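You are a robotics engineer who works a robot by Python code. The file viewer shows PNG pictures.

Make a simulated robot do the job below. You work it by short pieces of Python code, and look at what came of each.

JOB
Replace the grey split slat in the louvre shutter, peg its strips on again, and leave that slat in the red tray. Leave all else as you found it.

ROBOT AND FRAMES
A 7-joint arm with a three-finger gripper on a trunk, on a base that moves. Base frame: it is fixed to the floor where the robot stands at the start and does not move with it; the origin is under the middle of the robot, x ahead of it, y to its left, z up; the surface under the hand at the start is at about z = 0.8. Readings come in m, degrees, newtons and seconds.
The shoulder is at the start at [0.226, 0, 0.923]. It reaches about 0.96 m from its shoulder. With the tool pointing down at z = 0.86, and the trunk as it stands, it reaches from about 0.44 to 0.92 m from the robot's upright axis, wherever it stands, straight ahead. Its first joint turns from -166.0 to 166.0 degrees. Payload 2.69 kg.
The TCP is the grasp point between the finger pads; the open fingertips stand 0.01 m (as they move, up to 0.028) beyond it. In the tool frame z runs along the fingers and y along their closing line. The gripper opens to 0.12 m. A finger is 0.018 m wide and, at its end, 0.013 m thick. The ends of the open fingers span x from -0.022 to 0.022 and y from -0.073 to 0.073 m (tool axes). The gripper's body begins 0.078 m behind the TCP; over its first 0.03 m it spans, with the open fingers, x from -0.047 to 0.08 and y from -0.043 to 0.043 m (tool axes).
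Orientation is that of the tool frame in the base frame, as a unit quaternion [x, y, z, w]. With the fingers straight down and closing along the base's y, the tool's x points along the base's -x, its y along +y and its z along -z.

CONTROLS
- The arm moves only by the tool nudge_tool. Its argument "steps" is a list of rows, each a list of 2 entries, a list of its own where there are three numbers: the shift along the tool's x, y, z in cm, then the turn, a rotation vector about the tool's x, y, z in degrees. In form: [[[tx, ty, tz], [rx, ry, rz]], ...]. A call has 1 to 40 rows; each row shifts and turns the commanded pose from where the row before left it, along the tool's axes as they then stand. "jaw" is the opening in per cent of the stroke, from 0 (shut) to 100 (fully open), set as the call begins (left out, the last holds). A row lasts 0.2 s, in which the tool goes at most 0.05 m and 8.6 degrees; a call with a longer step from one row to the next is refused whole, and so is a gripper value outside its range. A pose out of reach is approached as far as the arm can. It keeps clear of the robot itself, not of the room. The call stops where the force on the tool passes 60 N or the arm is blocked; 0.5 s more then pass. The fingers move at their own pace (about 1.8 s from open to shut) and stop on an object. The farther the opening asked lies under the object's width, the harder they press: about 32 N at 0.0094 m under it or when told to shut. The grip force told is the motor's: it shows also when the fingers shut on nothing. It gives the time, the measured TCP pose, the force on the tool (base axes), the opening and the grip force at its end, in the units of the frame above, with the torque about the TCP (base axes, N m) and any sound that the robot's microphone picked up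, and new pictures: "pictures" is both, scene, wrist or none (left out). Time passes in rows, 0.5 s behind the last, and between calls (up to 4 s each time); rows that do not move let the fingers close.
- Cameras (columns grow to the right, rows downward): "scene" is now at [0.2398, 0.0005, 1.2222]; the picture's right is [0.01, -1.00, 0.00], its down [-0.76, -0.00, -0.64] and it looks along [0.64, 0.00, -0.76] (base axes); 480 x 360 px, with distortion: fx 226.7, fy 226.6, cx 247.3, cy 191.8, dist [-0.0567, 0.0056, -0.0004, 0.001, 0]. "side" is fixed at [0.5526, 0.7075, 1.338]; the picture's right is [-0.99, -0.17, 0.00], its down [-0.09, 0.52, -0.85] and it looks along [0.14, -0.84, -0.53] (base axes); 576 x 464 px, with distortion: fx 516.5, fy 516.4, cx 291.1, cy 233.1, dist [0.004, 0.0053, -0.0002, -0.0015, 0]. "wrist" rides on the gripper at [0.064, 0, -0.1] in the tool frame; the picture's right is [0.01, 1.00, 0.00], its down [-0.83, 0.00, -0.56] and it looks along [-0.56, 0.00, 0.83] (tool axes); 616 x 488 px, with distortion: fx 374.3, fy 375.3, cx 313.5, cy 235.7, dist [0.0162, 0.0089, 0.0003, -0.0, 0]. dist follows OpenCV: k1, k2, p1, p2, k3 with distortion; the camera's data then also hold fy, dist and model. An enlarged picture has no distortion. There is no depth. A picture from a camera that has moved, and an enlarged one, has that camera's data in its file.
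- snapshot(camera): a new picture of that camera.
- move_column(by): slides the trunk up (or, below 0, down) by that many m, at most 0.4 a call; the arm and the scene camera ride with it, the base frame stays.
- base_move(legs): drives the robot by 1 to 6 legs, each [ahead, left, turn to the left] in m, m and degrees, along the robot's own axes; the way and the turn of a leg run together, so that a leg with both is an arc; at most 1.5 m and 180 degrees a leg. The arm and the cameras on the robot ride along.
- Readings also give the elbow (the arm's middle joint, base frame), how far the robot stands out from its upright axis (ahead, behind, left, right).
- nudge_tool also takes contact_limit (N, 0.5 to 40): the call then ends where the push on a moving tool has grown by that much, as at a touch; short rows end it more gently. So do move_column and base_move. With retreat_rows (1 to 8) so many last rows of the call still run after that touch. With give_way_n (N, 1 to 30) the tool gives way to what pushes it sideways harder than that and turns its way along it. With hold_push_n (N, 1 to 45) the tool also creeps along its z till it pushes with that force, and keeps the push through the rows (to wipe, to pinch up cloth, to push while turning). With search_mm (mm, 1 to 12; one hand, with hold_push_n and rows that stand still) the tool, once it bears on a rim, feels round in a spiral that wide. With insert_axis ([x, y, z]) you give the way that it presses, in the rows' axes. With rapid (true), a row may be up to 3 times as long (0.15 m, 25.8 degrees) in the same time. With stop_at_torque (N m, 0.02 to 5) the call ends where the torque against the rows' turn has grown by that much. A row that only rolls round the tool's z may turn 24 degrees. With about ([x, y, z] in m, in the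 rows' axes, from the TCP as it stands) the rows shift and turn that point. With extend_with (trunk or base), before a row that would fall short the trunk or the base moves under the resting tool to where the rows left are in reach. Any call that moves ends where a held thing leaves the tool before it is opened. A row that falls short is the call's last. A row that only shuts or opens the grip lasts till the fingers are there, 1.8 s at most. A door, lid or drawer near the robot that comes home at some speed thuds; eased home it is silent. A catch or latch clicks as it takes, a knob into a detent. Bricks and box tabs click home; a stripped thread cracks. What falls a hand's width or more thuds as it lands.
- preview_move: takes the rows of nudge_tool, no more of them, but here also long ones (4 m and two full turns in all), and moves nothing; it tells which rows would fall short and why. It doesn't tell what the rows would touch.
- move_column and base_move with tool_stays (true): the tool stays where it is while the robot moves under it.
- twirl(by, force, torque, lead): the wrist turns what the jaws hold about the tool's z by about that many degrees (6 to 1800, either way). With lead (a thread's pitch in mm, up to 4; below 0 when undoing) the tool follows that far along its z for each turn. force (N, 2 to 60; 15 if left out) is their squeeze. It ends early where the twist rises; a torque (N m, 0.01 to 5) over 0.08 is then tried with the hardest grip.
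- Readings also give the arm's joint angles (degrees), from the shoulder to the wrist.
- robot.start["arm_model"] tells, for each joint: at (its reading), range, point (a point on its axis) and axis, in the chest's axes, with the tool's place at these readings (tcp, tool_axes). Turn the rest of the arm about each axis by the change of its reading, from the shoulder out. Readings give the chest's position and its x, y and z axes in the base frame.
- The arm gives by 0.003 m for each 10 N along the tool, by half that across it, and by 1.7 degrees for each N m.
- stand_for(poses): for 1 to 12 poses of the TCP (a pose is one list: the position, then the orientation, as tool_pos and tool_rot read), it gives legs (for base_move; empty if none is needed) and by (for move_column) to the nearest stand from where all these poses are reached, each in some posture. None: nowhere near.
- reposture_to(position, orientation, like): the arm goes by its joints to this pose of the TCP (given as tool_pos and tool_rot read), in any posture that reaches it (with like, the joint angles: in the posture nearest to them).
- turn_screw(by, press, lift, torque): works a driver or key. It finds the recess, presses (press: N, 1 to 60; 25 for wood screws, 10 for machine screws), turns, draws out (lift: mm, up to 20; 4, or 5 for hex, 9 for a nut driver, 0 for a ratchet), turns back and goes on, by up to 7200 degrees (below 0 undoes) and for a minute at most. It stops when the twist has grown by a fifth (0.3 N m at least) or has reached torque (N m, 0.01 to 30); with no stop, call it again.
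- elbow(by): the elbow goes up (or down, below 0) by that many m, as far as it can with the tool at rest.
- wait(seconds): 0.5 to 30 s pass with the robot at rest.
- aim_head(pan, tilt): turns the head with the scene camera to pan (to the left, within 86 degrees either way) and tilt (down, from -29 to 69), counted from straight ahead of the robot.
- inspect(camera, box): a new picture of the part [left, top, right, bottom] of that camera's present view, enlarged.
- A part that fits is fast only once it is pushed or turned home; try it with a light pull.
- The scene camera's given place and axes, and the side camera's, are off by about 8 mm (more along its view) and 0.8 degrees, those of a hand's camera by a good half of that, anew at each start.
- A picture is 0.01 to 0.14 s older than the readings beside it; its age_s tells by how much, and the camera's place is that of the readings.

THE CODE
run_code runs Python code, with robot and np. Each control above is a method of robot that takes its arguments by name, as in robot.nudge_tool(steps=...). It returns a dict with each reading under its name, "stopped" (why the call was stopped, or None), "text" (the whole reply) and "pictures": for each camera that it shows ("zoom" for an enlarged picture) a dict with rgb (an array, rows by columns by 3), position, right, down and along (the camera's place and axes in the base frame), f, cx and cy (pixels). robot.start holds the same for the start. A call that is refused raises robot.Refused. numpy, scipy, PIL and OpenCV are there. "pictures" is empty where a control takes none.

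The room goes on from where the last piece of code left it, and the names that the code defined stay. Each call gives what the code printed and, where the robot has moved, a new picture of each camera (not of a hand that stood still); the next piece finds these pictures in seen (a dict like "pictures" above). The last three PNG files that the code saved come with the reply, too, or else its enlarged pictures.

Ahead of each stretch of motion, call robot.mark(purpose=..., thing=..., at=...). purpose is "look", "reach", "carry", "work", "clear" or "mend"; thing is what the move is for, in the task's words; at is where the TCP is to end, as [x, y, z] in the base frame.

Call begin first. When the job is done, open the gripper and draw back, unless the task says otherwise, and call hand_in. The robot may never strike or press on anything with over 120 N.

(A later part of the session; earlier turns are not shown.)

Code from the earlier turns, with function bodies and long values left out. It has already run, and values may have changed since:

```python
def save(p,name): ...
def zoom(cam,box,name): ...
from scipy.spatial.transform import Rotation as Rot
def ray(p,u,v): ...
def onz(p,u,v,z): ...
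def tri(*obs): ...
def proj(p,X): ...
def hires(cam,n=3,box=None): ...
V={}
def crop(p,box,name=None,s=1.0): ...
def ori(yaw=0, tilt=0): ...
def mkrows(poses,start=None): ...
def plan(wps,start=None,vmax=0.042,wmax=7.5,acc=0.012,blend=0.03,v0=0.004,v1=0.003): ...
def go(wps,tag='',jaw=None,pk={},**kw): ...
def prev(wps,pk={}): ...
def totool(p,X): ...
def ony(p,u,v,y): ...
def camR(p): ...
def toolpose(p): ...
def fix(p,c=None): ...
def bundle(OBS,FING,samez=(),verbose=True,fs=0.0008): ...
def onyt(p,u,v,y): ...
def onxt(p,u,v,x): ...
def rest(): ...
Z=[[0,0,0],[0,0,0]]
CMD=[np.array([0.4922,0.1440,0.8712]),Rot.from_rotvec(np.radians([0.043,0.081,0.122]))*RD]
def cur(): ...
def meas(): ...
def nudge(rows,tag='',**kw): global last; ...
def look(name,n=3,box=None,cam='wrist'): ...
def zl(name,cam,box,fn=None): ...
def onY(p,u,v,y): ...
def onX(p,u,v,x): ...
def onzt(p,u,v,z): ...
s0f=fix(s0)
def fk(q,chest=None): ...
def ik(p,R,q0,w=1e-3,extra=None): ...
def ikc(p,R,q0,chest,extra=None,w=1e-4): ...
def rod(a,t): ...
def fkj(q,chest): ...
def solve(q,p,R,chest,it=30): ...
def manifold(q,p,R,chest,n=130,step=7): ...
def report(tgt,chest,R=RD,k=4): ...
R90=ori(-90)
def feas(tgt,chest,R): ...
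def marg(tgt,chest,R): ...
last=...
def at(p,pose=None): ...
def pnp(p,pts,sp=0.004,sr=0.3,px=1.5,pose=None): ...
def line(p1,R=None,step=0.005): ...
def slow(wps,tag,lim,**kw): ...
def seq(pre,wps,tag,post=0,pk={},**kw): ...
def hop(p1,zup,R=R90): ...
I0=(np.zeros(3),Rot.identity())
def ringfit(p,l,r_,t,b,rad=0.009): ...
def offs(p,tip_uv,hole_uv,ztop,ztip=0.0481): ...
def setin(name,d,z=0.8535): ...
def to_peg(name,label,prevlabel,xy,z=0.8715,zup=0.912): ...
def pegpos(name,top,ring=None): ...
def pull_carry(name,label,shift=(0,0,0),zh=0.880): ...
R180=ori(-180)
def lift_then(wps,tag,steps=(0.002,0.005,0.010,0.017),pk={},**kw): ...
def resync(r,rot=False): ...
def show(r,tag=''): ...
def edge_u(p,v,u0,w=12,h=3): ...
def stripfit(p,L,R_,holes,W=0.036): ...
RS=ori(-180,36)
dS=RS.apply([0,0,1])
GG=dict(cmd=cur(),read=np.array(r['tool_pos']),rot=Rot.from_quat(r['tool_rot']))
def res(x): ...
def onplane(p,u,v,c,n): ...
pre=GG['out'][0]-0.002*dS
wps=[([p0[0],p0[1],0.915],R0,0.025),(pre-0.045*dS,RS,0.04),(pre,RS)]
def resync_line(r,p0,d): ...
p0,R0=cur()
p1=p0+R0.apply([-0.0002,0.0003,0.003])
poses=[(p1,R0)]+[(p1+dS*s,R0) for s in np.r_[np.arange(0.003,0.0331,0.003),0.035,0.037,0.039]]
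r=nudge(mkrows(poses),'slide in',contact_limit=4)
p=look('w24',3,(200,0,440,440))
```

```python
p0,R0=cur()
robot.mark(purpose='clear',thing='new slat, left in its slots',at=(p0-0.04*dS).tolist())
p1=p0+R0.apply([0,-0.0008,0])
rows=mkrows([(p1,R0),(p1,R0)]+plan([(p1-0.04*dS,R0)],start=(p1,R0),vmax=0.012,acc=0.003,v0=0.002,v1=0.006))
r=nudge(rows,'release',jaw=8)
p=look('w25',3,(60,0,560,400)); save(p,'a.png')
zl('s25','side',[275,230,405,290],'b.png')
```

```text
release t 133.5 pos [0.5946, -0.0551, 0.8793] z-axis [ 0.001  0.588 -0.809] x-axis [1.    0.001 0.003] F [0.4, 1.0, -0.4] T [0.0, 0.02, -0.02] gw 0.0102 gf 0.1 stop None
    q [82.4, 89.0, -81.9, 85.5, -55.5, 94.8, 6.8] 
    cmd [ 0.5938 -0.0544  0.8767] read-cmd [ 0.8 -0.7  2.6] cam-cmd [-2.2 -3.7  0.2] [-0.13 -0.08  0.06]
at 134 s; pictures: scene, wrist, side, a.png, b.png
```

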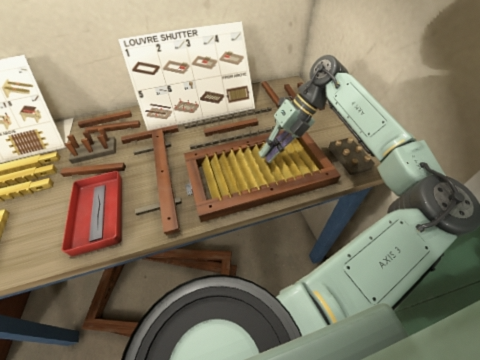

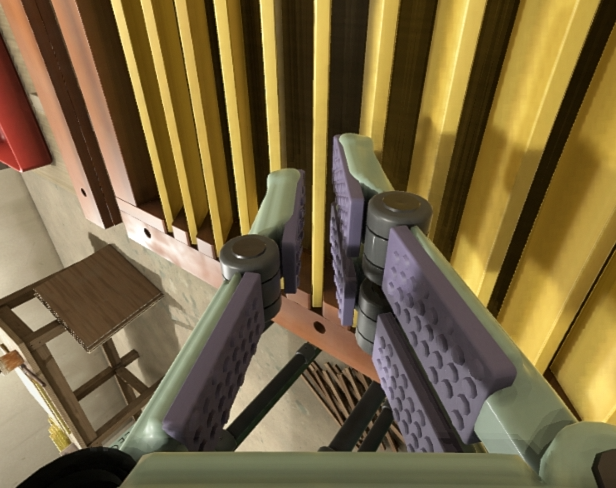

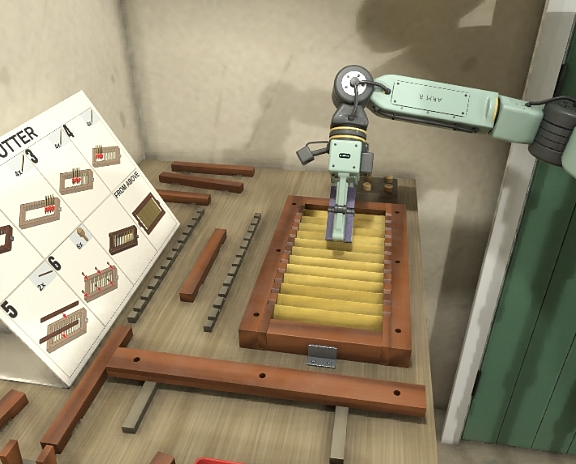

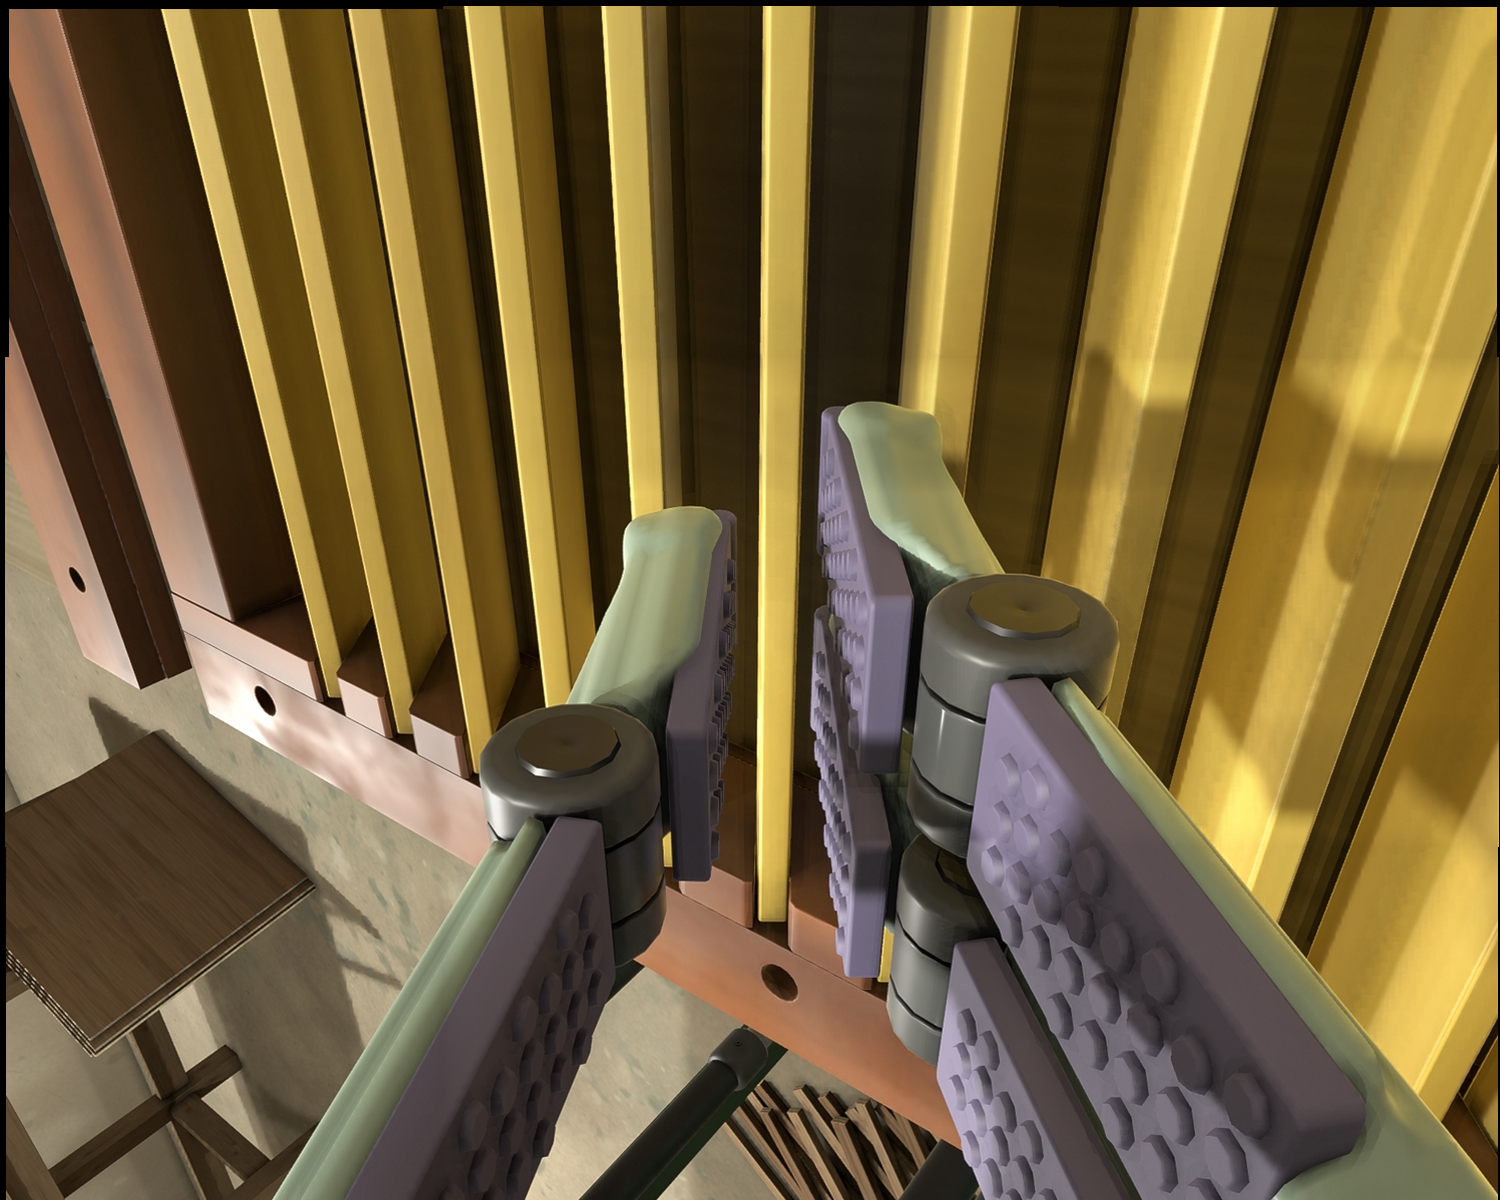

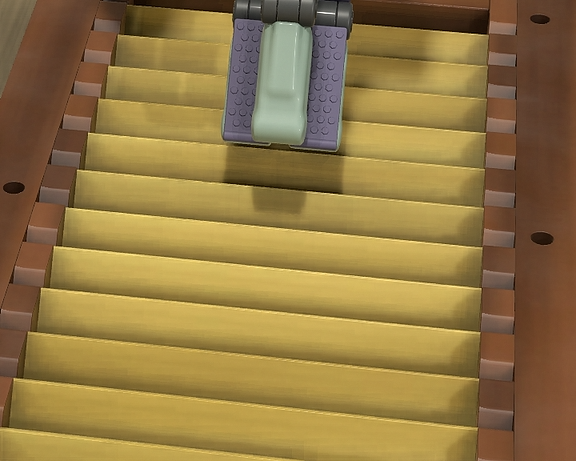

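```python
p0,R0=cur()
robot.mark(purpose='reach',thing='far strip on the bearers',at=[0.662,0.252,0.8475])
r=go([(p0-0.025*dS+[0,0.01,0.012],R0,0.025),([0.662,0.252,0.90],R180,0.035),([0.662,0.252,0.8478],R180)],'to top strip',jaw=42,pk=dict(acc=0.008,v0=0.006,vmax=0.038,v1=0.002))
p=look('w26',3,(200,0,440,460)); save(p,'a.png')
zl('s26','side',[200,330,330,420],'b.png')
```

```text
to top strip t 136.7 pos [0.6626, 0.2528, 0.851] z-axis [-0.     0.002 -1.   ] x-axis [1.    0.002 0.   ] F [0.5, -0.2, 0.2] T [0.0, -0.04, -0.01] gw 0.0502 gf 0.0 stop None
    q [41.8, 105.2, -93.2, 99.9, -75.5, 84.2, 56.7] 
    cmd [0.662  0.252  0.8478] read-cmd [0.6 0.8 3.2] cam-cmd [-3.8 -2.7  2.5] [-0.01  0.    0.05]
at 137 s; pictures: scene, wrist, side, a.png, b.png
```

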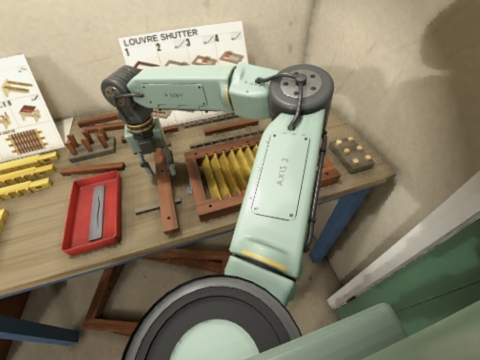

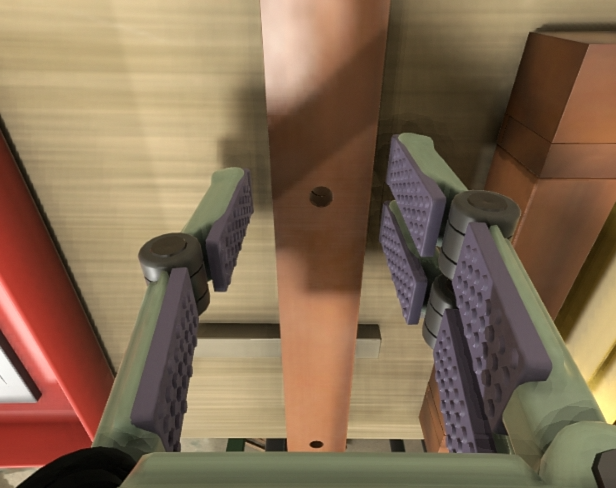

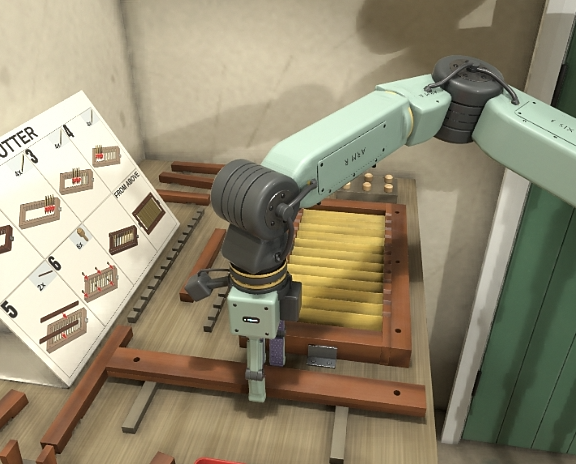

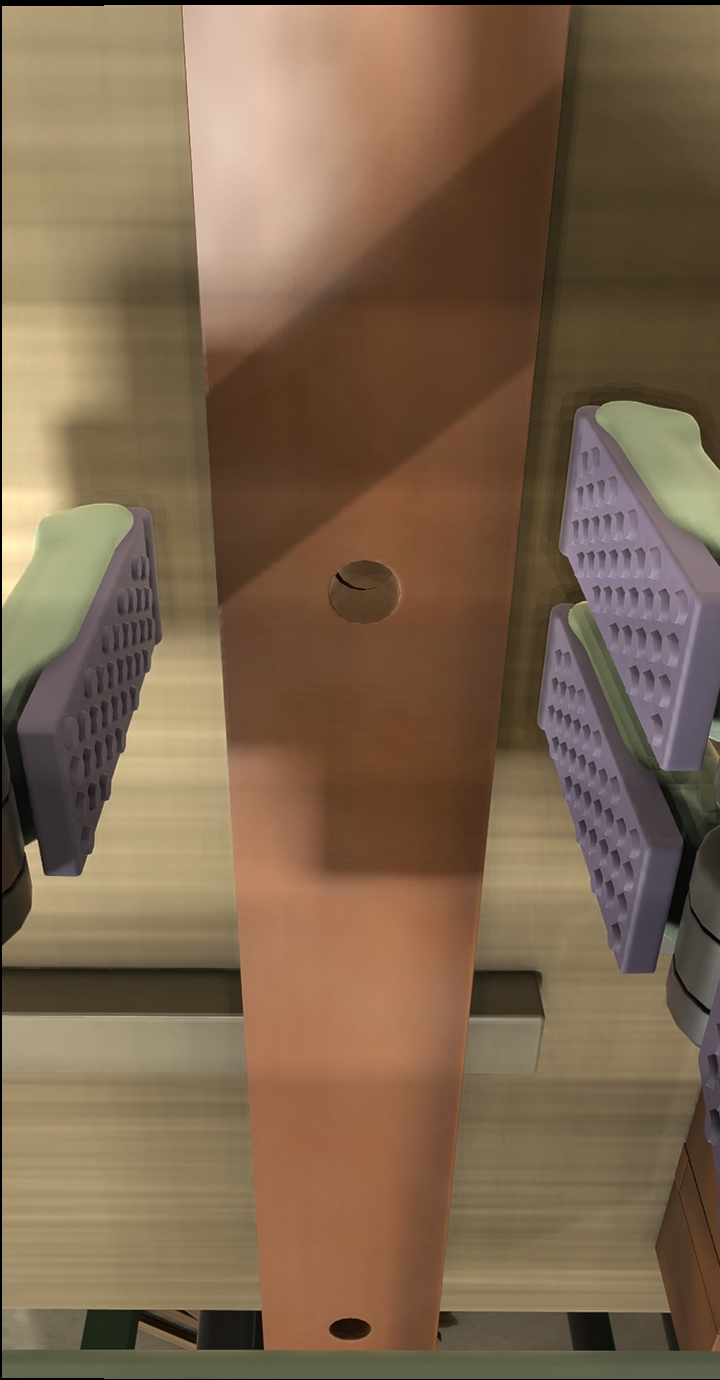

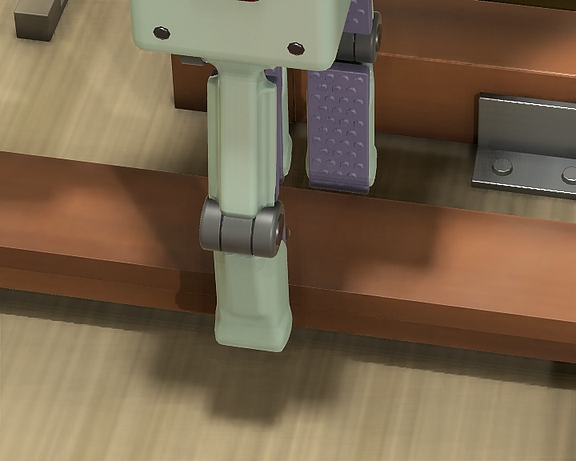

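```python
p0,R0=cur()
r=nudge(mkrows([(p0+[0,-0.0008,-0.0006],R0)])+[Z]*4,'grip strip',jaw=0)
assert 0.033<r['grip_width']<0.038
p0,R0=cur();tg=np.array([0.6955,-0.0262,0.8665])
robot.mark(purpose='carry',thing='far strip back onto the far stile',at=[0.6955,-0.0262,0.8625])
lift_then([([p0[0],p0[1],0.905],R0,0.02),([tg[0],tg[1],0.908],R90,0.025),(tg,R90)],'far strip back',pk=dict(v1=0.002))
p=look('w27',3,(200,0,440,460)); save(p,'a.png')
zl('s27','side',[228,290,298,355],'b.png')
zl('s27b','side',[270,180,330,228],'c.png')
```

```text
grip strip t 137.8 pos [0.6622, 0.2508, 0.8503] z-axis [-0.     0.002 -1.   ] x-axis [1.    0.002 0.   ] F [0.0, -1.1, -0.4] T [0.02, 0.0, 0.0] gw 0.0362 gf 32.0 stop None
    q [41.9, 105.1, -93.3, 100.1, -75.6, 84.1, 56.7] ['mean force: [0.05, -0.15, 0.05]']
    cmd [0.662  0.2512 0.8472] read-cmd [ 0.2 -0.4  3.1] cam-cmd [-3.3 -3.1  1.8] [0.1 0.  0. ]
far strip back t 142.6 pos [0.6956, -0.0281, 0.869] z-axis [ 0.007 -0.004 -1.   ] x-axis [ 0.004  1.    -0.004] F [1.0, 0.4, -1.2] T [0.01, -0.04, 0.01] gw 0.0362 gf 32.5 stop None
    q [63.0, 97.6, -86.1, 84.1, -83.1, 94.4, -68.4] 
    cmd [ 0.6955 -0.0262  0.8665] read-cmd [ 0.1 -1.9  2.5] cam-cmd [-1.  -3.9  1.3] [-0.29 -0.44 -0.45]
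at 143 s; pictures: scene, wrist, side, a.png, b.png, c.png
```

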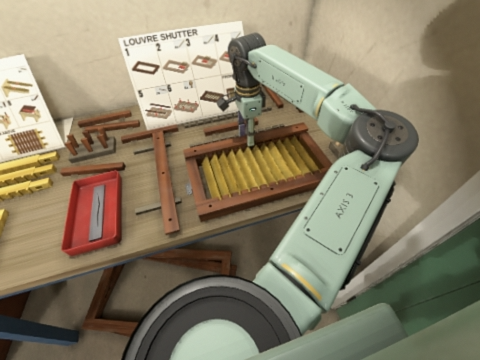

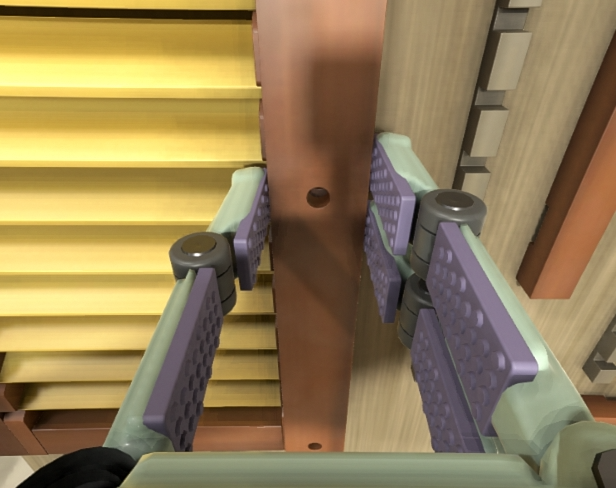

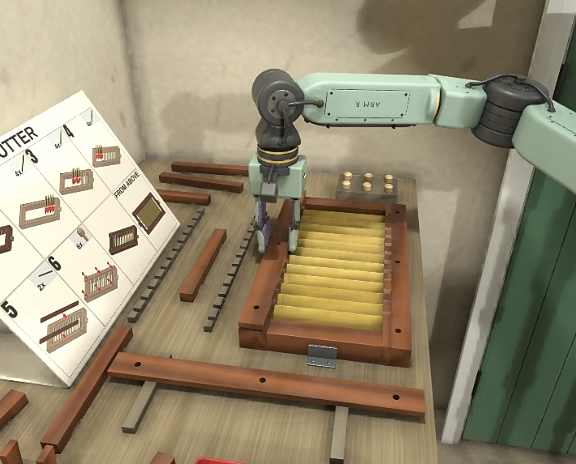

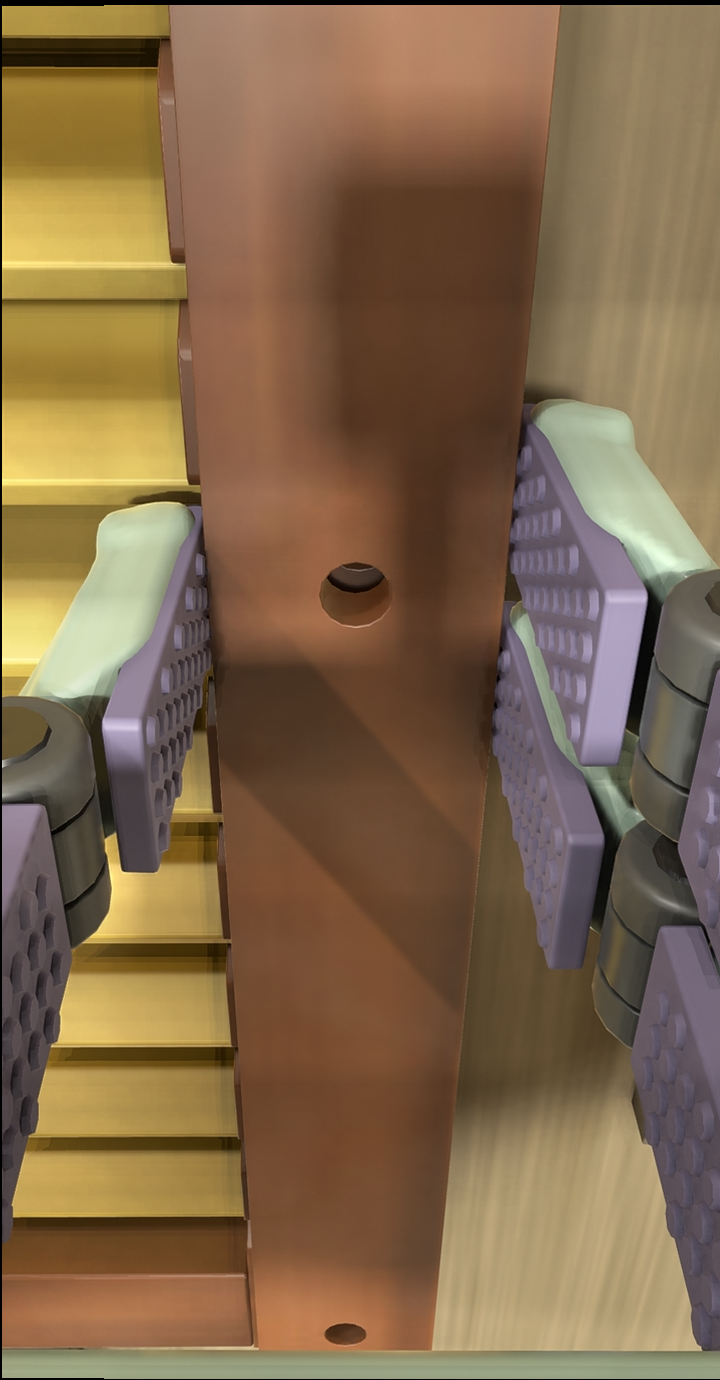

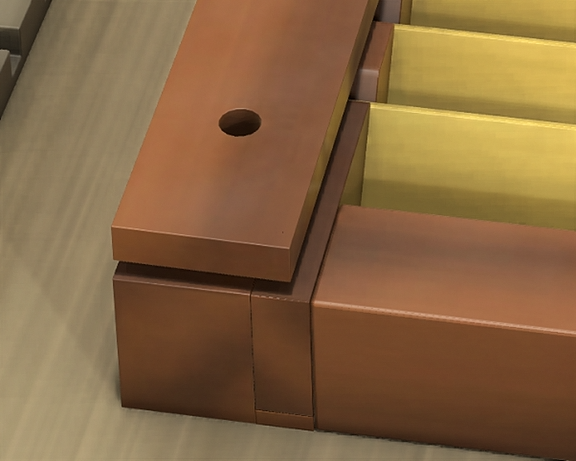

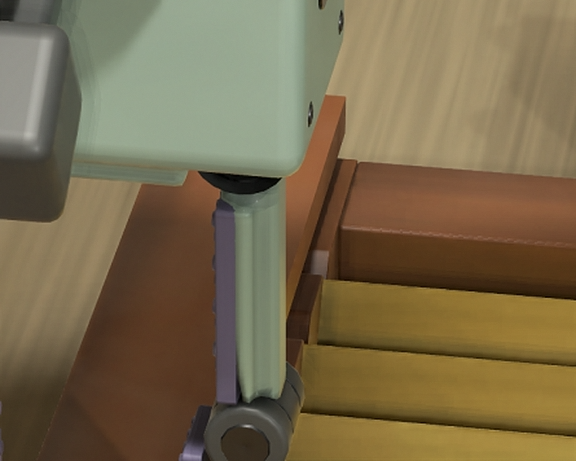

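```python
za=zl('w27a','wrist',[290,172,346,217],'a.png')
zb=zl('w27b','wrist',[260,385,360,460],'b.png')
zc=zl('w27c','wrist',[230,10,330,90],'c.png')
```

```text
at 143 s; pictures: a.png, b.png, c.png
```

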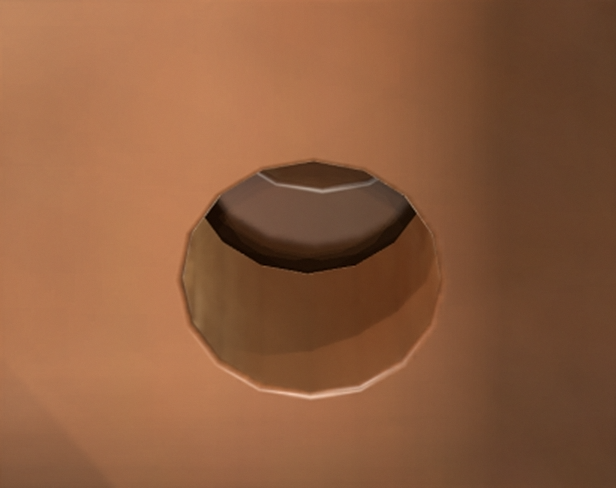

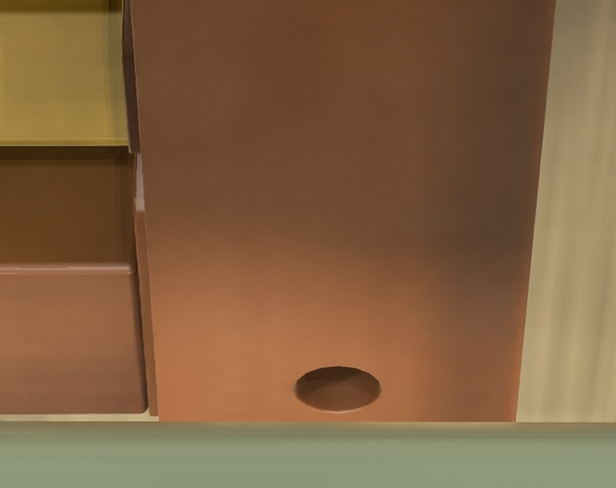

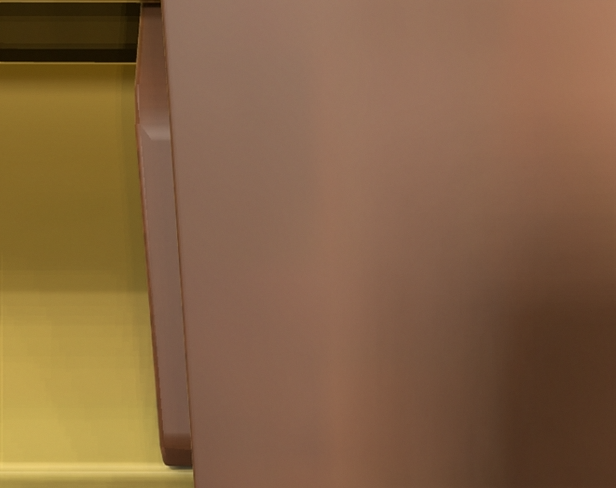

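```python
qa,qb,qc=at(za,I0),at(zb,I0),at(zc,I0)
print('strip hole top rim',onz(qa,313,159,0.022),onz(qa,311,399,0.022),'bottom far vertex',onz(qa,308,273,0.030))
for g in (0.004,0.005,0.006): print(g,'frame hole far vertex',onz(qa,323,191,0.030+g))
for g in (0.004,0.005,0.006):
    print(g,'near: comb',onz(qc,146,250,0.03+g),'strip',onz(qc,178,250,0.022),' far: comb',onz(qb,142,350,0.03+g),'strip',onz(qb,154,350,0.022),'rail end',onz(qb,60,413,0.03+g),'rail in',onz(qb,60,268,0.03+g))
print('strip far hole',onz(qb,338,389,0.022))
q14=at(V['w14'],I0);w14=V['w14']
print('ref near: comb',onz(q14,edge_u(w14,180,760,4),180,0.030),'strip',onz(q14,edge_u(w14,180,786,4),180,0.022),' far: comb',onz(q14,edge_u(w14,1310,848,3),1310,0.030),'strip',onz(q14,edge_u(w14,1310,862,3),1310,0.022),'rail in',onz(q14,800,1303,0.030),'far hole',onz(q14,951,1334,0.022))
print('slat edges ref',[onz(q14,700,v,0.0315)[0].round(4) for v in (282,)],onz(q14,700,1245,0.0315))
q27=at(V['w27'],I0)
for g in (0.004,0.005,0.006): print(g,onz(q27,100,265,0.0315+g)[0].round(4),onz(q27,100,1217,0.0315+g))
s=fix(V['s27']);fc=onY(s,114,280,0.180);print('frame corner',fc,'strip bottom corner',onY(s,112,260,0.180),onY(s,112,228,0.180),onY(s,290,281,0.180),'comb',onY(s,311,303,0.180))
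```

```text
strip hole top rim [ 0.005  -0.0003  0.022 ] [-0.0041 -0.0002  0.022 ] bottom far vertex [-0.0035 -0.0002  0.03  ]
0.004 frame hole far vertex [-0.0022  0.0004  0.034 ]
0.005 frame hole far vertex [-0.0027  0.0005  0.035 ]
0.006 frame hole far vertex [-0.0032  0.0005  0.036 ]
0.004 near: comb [ 0.0467 -0.0217  0.034 ] strip [ 0.0483 -0.0185  0.022 ]  far: comb [-0.1865 -0.0199  0.034 ] strip [-0.1638 -0.0173  0.022 ] rail end [-0.1996 -0.0294  0.034 ] rail in [-0.1704 -0.0279  0.034 ]
0.005 near: comb [ 0.0465 -0.0218  0.035 ] strip [ 0.0483 -0.0185  0.022 ]  far: comb [-0.1884 -0.02    0.035 ] strip [-0.1638 -0.0173  0.022 ] rail end [-0.2016 -0.0296  0.035 ] rail in [-0.1722 -0.0281  0.035 ]
0.006 near: comb [ 0.0464 -0.0219  0.036 ] strip [ 0.0483 -0.0185  0.022 ]  far: comb [-0.1903 -0.0201  0.036 ] strip [-0.1638 -0.0173  0.022 ] rail end [-0.2036 -0.0298  0.036 ] rail in [-0.174  -0.0282  0.036 ]
strip far hole [-0.1712  0.0009  0.022 ]
ref near: comb [ 0.0451 -0.0217  0.03  ] strip [ 0.0464 -0.0178  0.022 ]  far: comb [-0.1768 -0.0201  0.03  ] strip [-0.1618 -0.0162  0.022 ] rail in [-0.174 -0.03   0.03 ] far hole [-0.1711  0.002   0.022 ]
slat edges ref [np.float64(0.0345)] [-0.1547 -0.0495  0.0315]
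0.004 0.0354 [-0.1512 -0.0498  0.0355]
0.005 0.0352 [-0.1528 -0.0501  0.0365]
0.006 0.0349 [-0.1544 -0.0505  0.0375]
frame corner [0.7134 0.18   0.8319] strip bottom corner [0.7135 0.18   0.8372] [0.7131 0.18   0.8457] [0.6776 0.18   0.8373] comb [0.6735 0.18   0.8322]
at 143 s; pictures: none, as the robot has not moved
```

```python
p0,R0=cur();R1=Rot.from_euler('z',0.18,degrees=True)*R0;p1=p0+[0.0006,0.0005,-0.002]
r=nudge(mkrows([(p1,R1),(p1+[0,0,-0.0015],R1),(p1+[0,0,-0.0028],R1),(p1+[0,0,-0.0038],R1)]),'set down',contact_limit=3)
if r['stopped']: resync_line(r,p1,np.array([0,0,-1.]))
za=zl('w28a','wrist',[290,172,346,217],'a.png')
zb=zl('w28b','wrist',[260,385,360,460],'b.png')
zl('s28','side',[228,290,298,355],'c.png')
```

```text
set down t 143.6 pos [0.6962, -0.0273, 0.8644] z-axis [ 0.006  0.    -1.   ] x-axis [-0.006  1.    -0.   ] F [-0.9, -0.1, 0.5] T [0.1, 0.02, 0.06] gw 0.0362 gf 32.0 stop None
    q [62.8, 97.2, -86.4, 83.9, -83.3, 94.0, -68.9] 
    cmd [ 0.6961 -0.0257  0.8607] read-cmd [ 0.1 -1.6  3.7] cam-cmd [ 1.5 -3.2  0.9] [ 0.02 -0.37 -0.08]
at 144 s; pictures: scene, wrist, side, a.png, b.png, c.png
```

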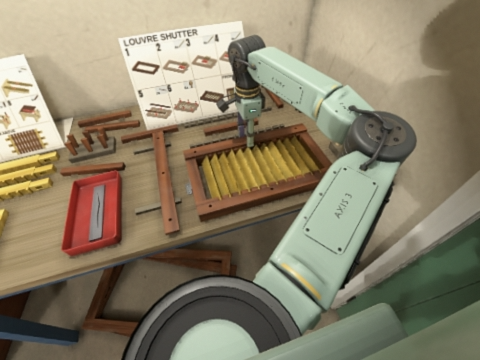

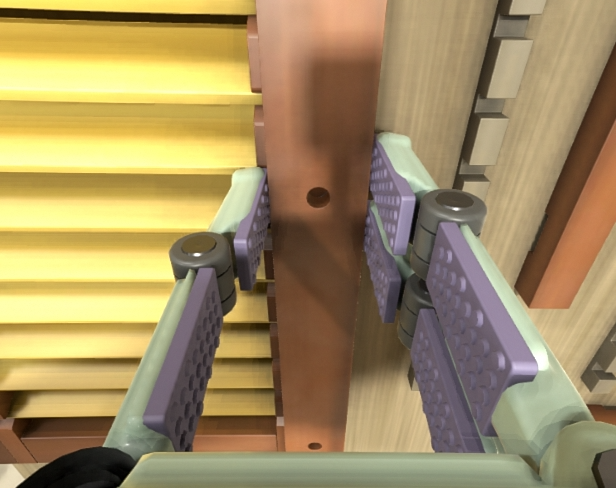

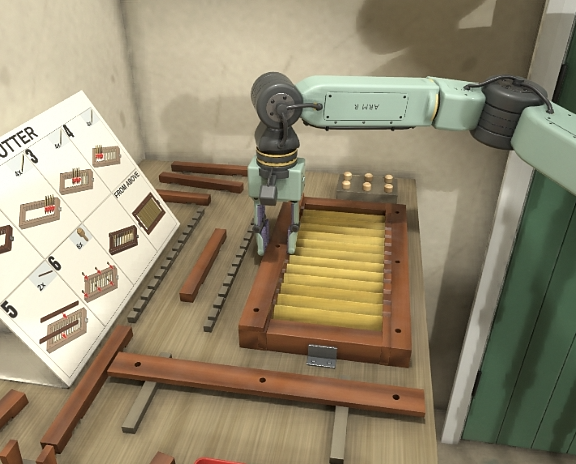

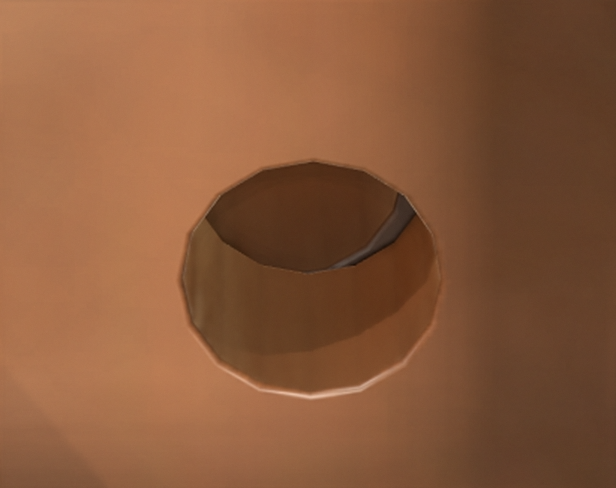

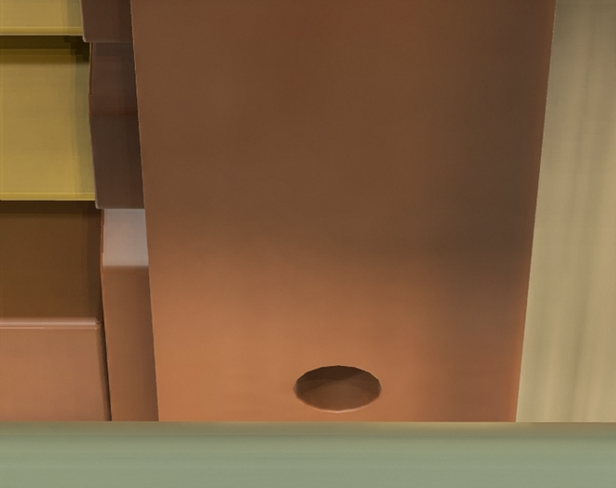

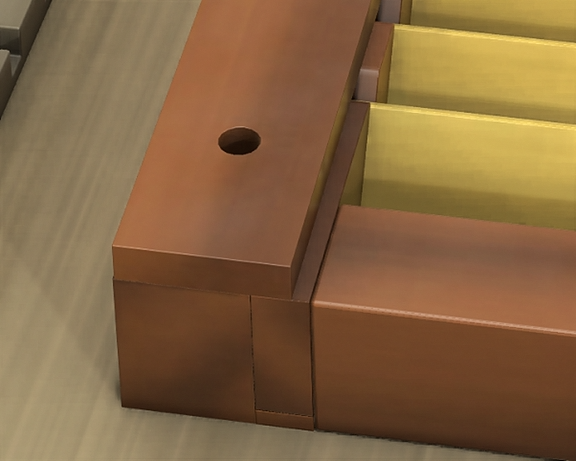

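```python
def far_gap(zb,uc,us,v=350,g=0.0):
    qb=at(zb,I0);a=onz(qb,edge_u(zb,v,uc,5),v,0.030+g);b=onz(qb,edge_u(zb,v,us,5),v,0.022);return a,b,(b[1]-a[1])*1000
print(far_gap(zb,106,154,g=0.0007))
p0,R0=cur();R1=Rot.from_euler('z',-0.32,degrees=True)*R0;p1=p0+[-0.0008,0,-0.0003]
r=nudge(mkrows(line(p1,R1,step=0.0005))+[Z],'align')
za=zl('w29a','wrist',[290,172,346,217],'a.png')
zb=zl('w29b','wrist',[260,385,360,460],'b.png')
zl('s29','side',[228,290,298,355],'c.png')
```

```text
(array([-0.1802, -0.0233,  0.0307]), array([-0.1638, -0.0173,  0.022 ]), np.float64(5.9737366426528204))
align t 144.3 pos [0.6962, -0.0271, 0.8634] z-axis [ 0.004  0.001 -1.   ] x-axis [-0.     1.     0.001] F [0.4, -0.5, 2.7] T [0.03, 0.04, 0.05] gw 0.0362 gf 31.4 stop None
    q [62.9, 97.2, -86.4, 84.1, -83.3, 94.1, -68.4] 
    cmd [ 0.6953 -0.0257  0.8604] read-cmd [ 0.9 -1.4  3. ] cam-cmd [ 0.5 -4.3  2.1] [ 0.07 -0.39 -0.09]
at 144 s; pictures: scene, wrist, side, a.png, b.png, c.png
```

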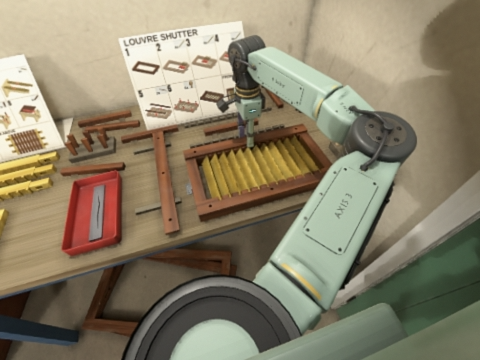

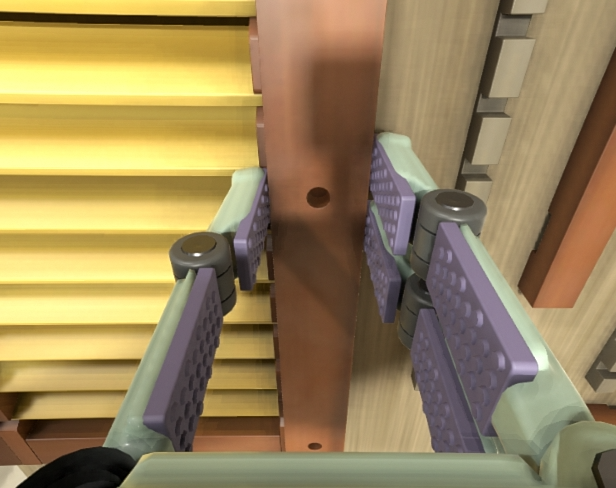

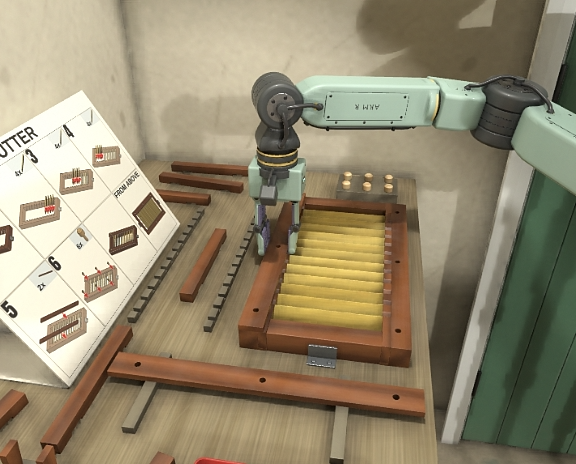

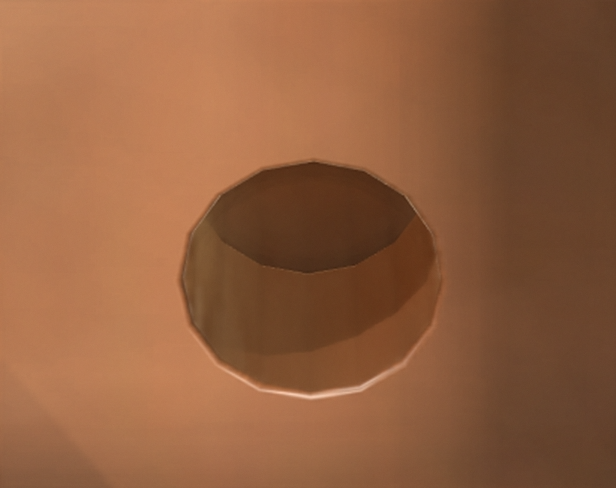

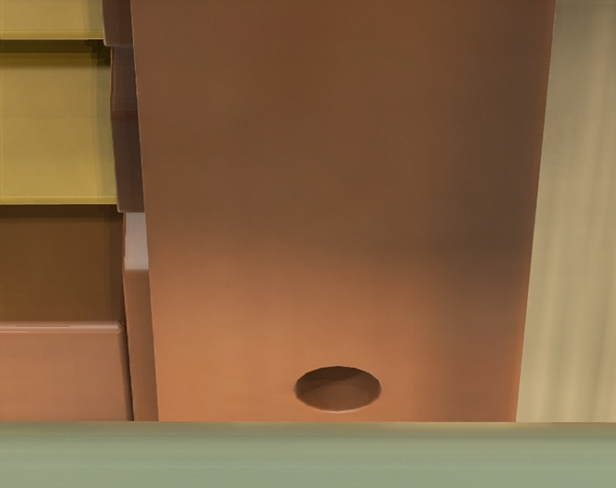

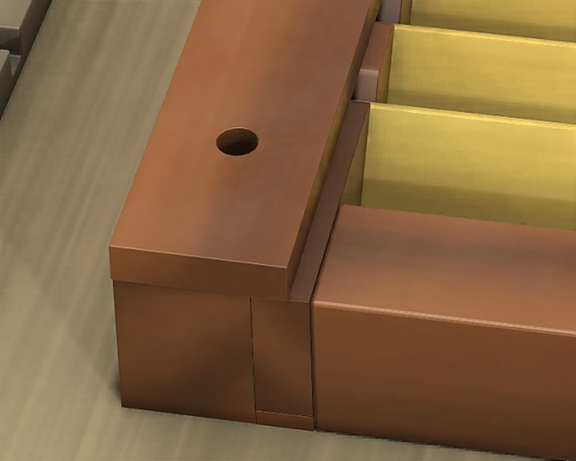

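```python
print(far_gap(zb,128,154))
s=fix(V['s29']);print(onz(s,109,246,0.8415),onz(s,286,267,0.8415),'hole',onz(s,237,141,0.8415))
print(onz(s0f,693,876,0.8415),onz(s0f,817,889,0.8415))
print('frame corner now/start',onz(s,121,406,0.798),onz(s0f,700,989,0.798))
qb=at(zb,I0);print('rail in',onz(qb,60,325,0.030),'far hole',onz(qb,338,389,0.022))
```

```text
(array([-0.1789, -0.0209,  0.03  ]), array([-0.1638, -0.0173,  0.022 ]), np.float64(3.569239440493435))
[0.7137 0.1807 0.8415] [0.6781 0.1806 0.8415] hole [0.6958 0.1459 0.8415]
[0.7132 0.1808 0.8415] [0.678  0.1801 0.8415]
frame corner now/start [0.7136 0.1807 0.798 ] [0.7134 0.1809 0.798 ]
rail in [-0.174  -0.0277  0.03  ] far hole [-0.1712  0.0009  0.022 ]
at 144 s; pictures: none, as the robot has not moved
```

```python
p0,R0=cur()
robot.mark(purpose='clear',thing='far strip, left on its stile',at=[p0[0],p0[1],0.9])
nudge([Z],'open',jaw=42)
robot.mark(purpose='reach',thing='near strip on the bearers',at=[0.662,0.2515,0.839])
r=go([([p0[0],p0[1],0.905],R0,0.02),([0.662,0.2515,0.895],R180,0.03),([0.662,0.2515,0.839],R180)],'to near strip',pk=dict(acc=0.008,v1=0.002))
p=look('w30',3,(200,0,440,460)); save(p,'a.png')
zl('s30','side',[228,290,298,355],'b.png')
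zl('s30b','side',[270,180,330,228],'c.png')
```

```text
open t 145.1 pos [0.697, -0.0277, 0.8621] z-axis [ 0.003  0.    -1.   ] x-axis [0. 1. 0.] F [-0.1, 0.0, -0.2] T [-0.03, 0.01, 0.0] gw 0.0506 gf 0.0 stop None
    q [62.9, 97.1, -86.5, 84.1, -83.3, 94.0, -68.4] ['mean force: [0.59, -0.27, 1.03]']
    cmd [ 0.6953 -0.0257  0.8604] read-cmd [ 1.7 -2.   1.7] cam-cmd [ 0.9 -3.2  1.5] [ 0.05 -0.28  0.01]
to near strip t 149.4 pos [0.6624, 0.2513, 0.842] z-axis [-0.     0.002 -1.   ] x-axis [1.    0.004 0.   ] F [-0.1, 0.1, -0.4] T [0.02, 0.0, 0.01] gw 0.0506 gf 0.0 stop None
    q [41.9, 104.4, -93.7, 100.4, -76.4, 83.8, 56.9] 
    cmd [0.662  0.2515 0.839 ] read-cmd [ 0.4 -0.2  3. ] cam-cmd [-2.5 -3.2  1.3] [-0.04  0.03  0.04]
at 149 s; pictures: scene, wrist, side, a.png, b.png, c.png
```

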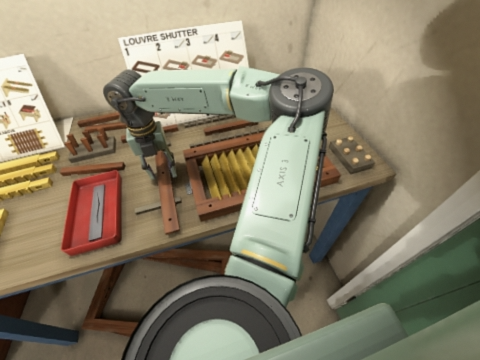

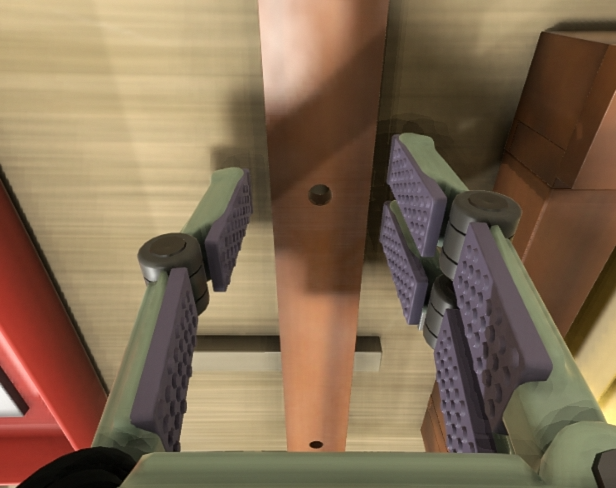

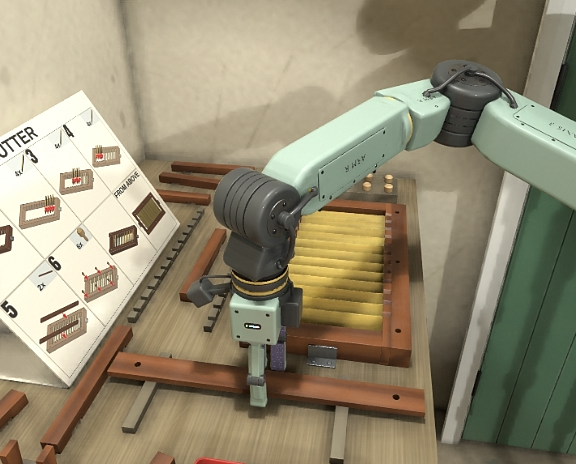

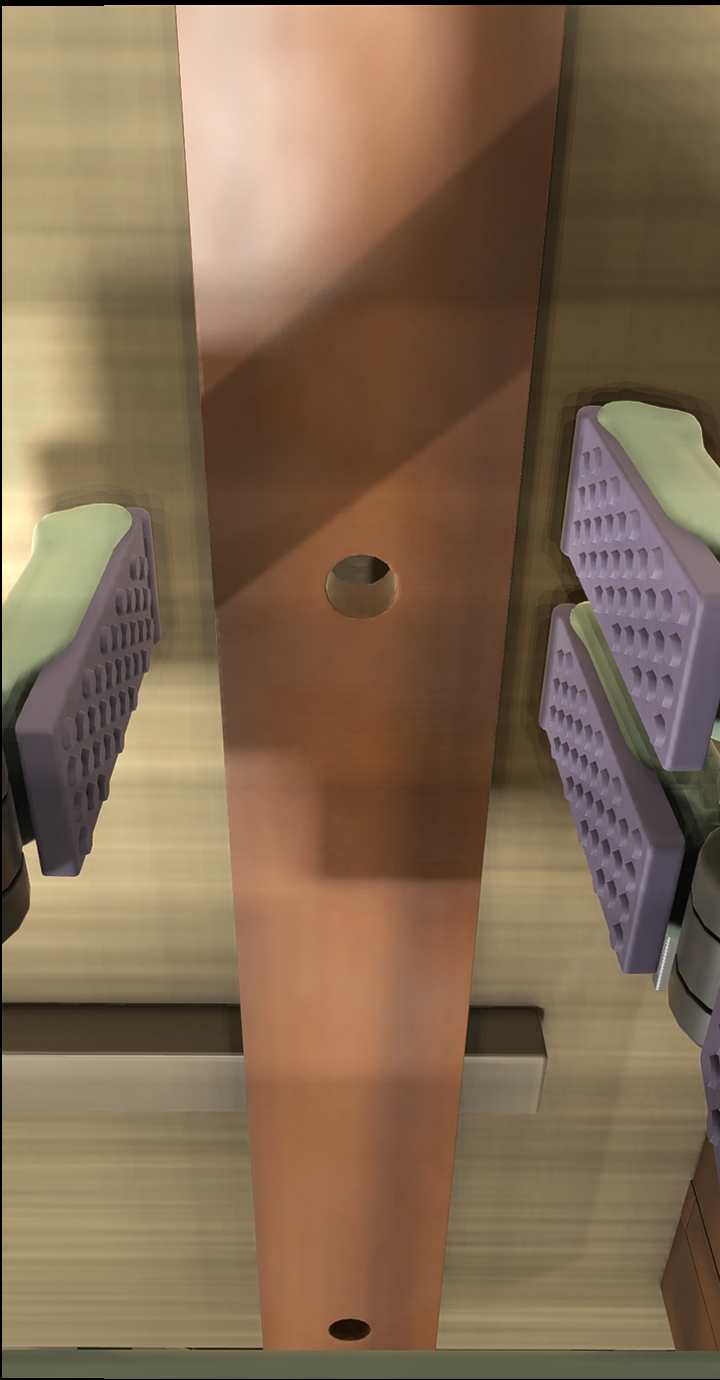

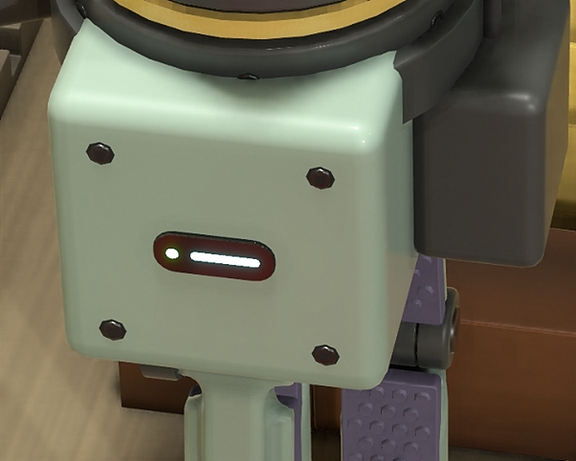

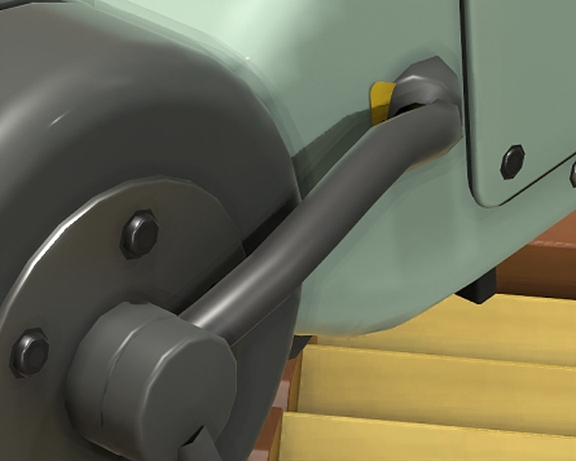

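```python
r=nudge([Z],'grip strip',jaw=0)
assert 0.033<r['grip_width']<0.038
p0,R0=cur();tg=np.array([0.4920,-0.0270,0.8650])
robot.mark(purpose='carry',thing='near strip back onto the near stile',at=[0.492,-0.027,0.862])
lift_then([([p0[0],p0[1],0.905],R0,0.02),([tg[0],tg[1],0.908],R90,0.025),(tg,R90)],'near strip back',pk=dict(v1=0.002))
za=zl('w31a','wrist',[290,172,346,217],'a.png')
zb=zl('w31b','wrist',[270,385,370,460],'b.png')
zl('s31','side',[360,305,430,370],'c.png')
```

```text
grip strip t 150.4 pos [0.6625, 0.2513, 0.8421] z-axis [-0.     0.002 -1.   ] x-axis [1.    0.004 0.   ] F [0.0, -0.2, 0.8] T [0.04, -0.09, 0.0] gw 0.0358 gf 31.6 stop None
    q [41.9, 104.4, -93.7, 100.4, -76.4, 83.8, 56.9] ['mean force: [0.11, -0.31, 0.38]']
    cmd [0.662  0.2515 0.839 ] read-cmd [ 0.5 -0.2  3.1] cam-cmd [-2.3 -3.3  1.4] [-0.01  0.02  0.05]
near strip back t 155.5 pos [0.4921, -0.0294, 0.8666] z-axis [-0.001 -0.001 -1.   ] x-axis [-0.003  1.    -0.001] F [-0.4, 0.0, -1.9] T [0.03, 0.01, 0.0] gw 0.0358 gf 32.0 stop None
    q [93.2, 94.7, -79.2, 123.4, -80.2, 96.4, -59.0] 
    cmd [ 0.492 -0.027  0.865] read-cmd [ 0.1 -2.4  1.6] cam-cmd [-0.  -5.3 -1.2] [-0.01  0.12 -0.08]
at 156 s; pictures: scene, wrist, side, a.png, b.png, c.png
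```

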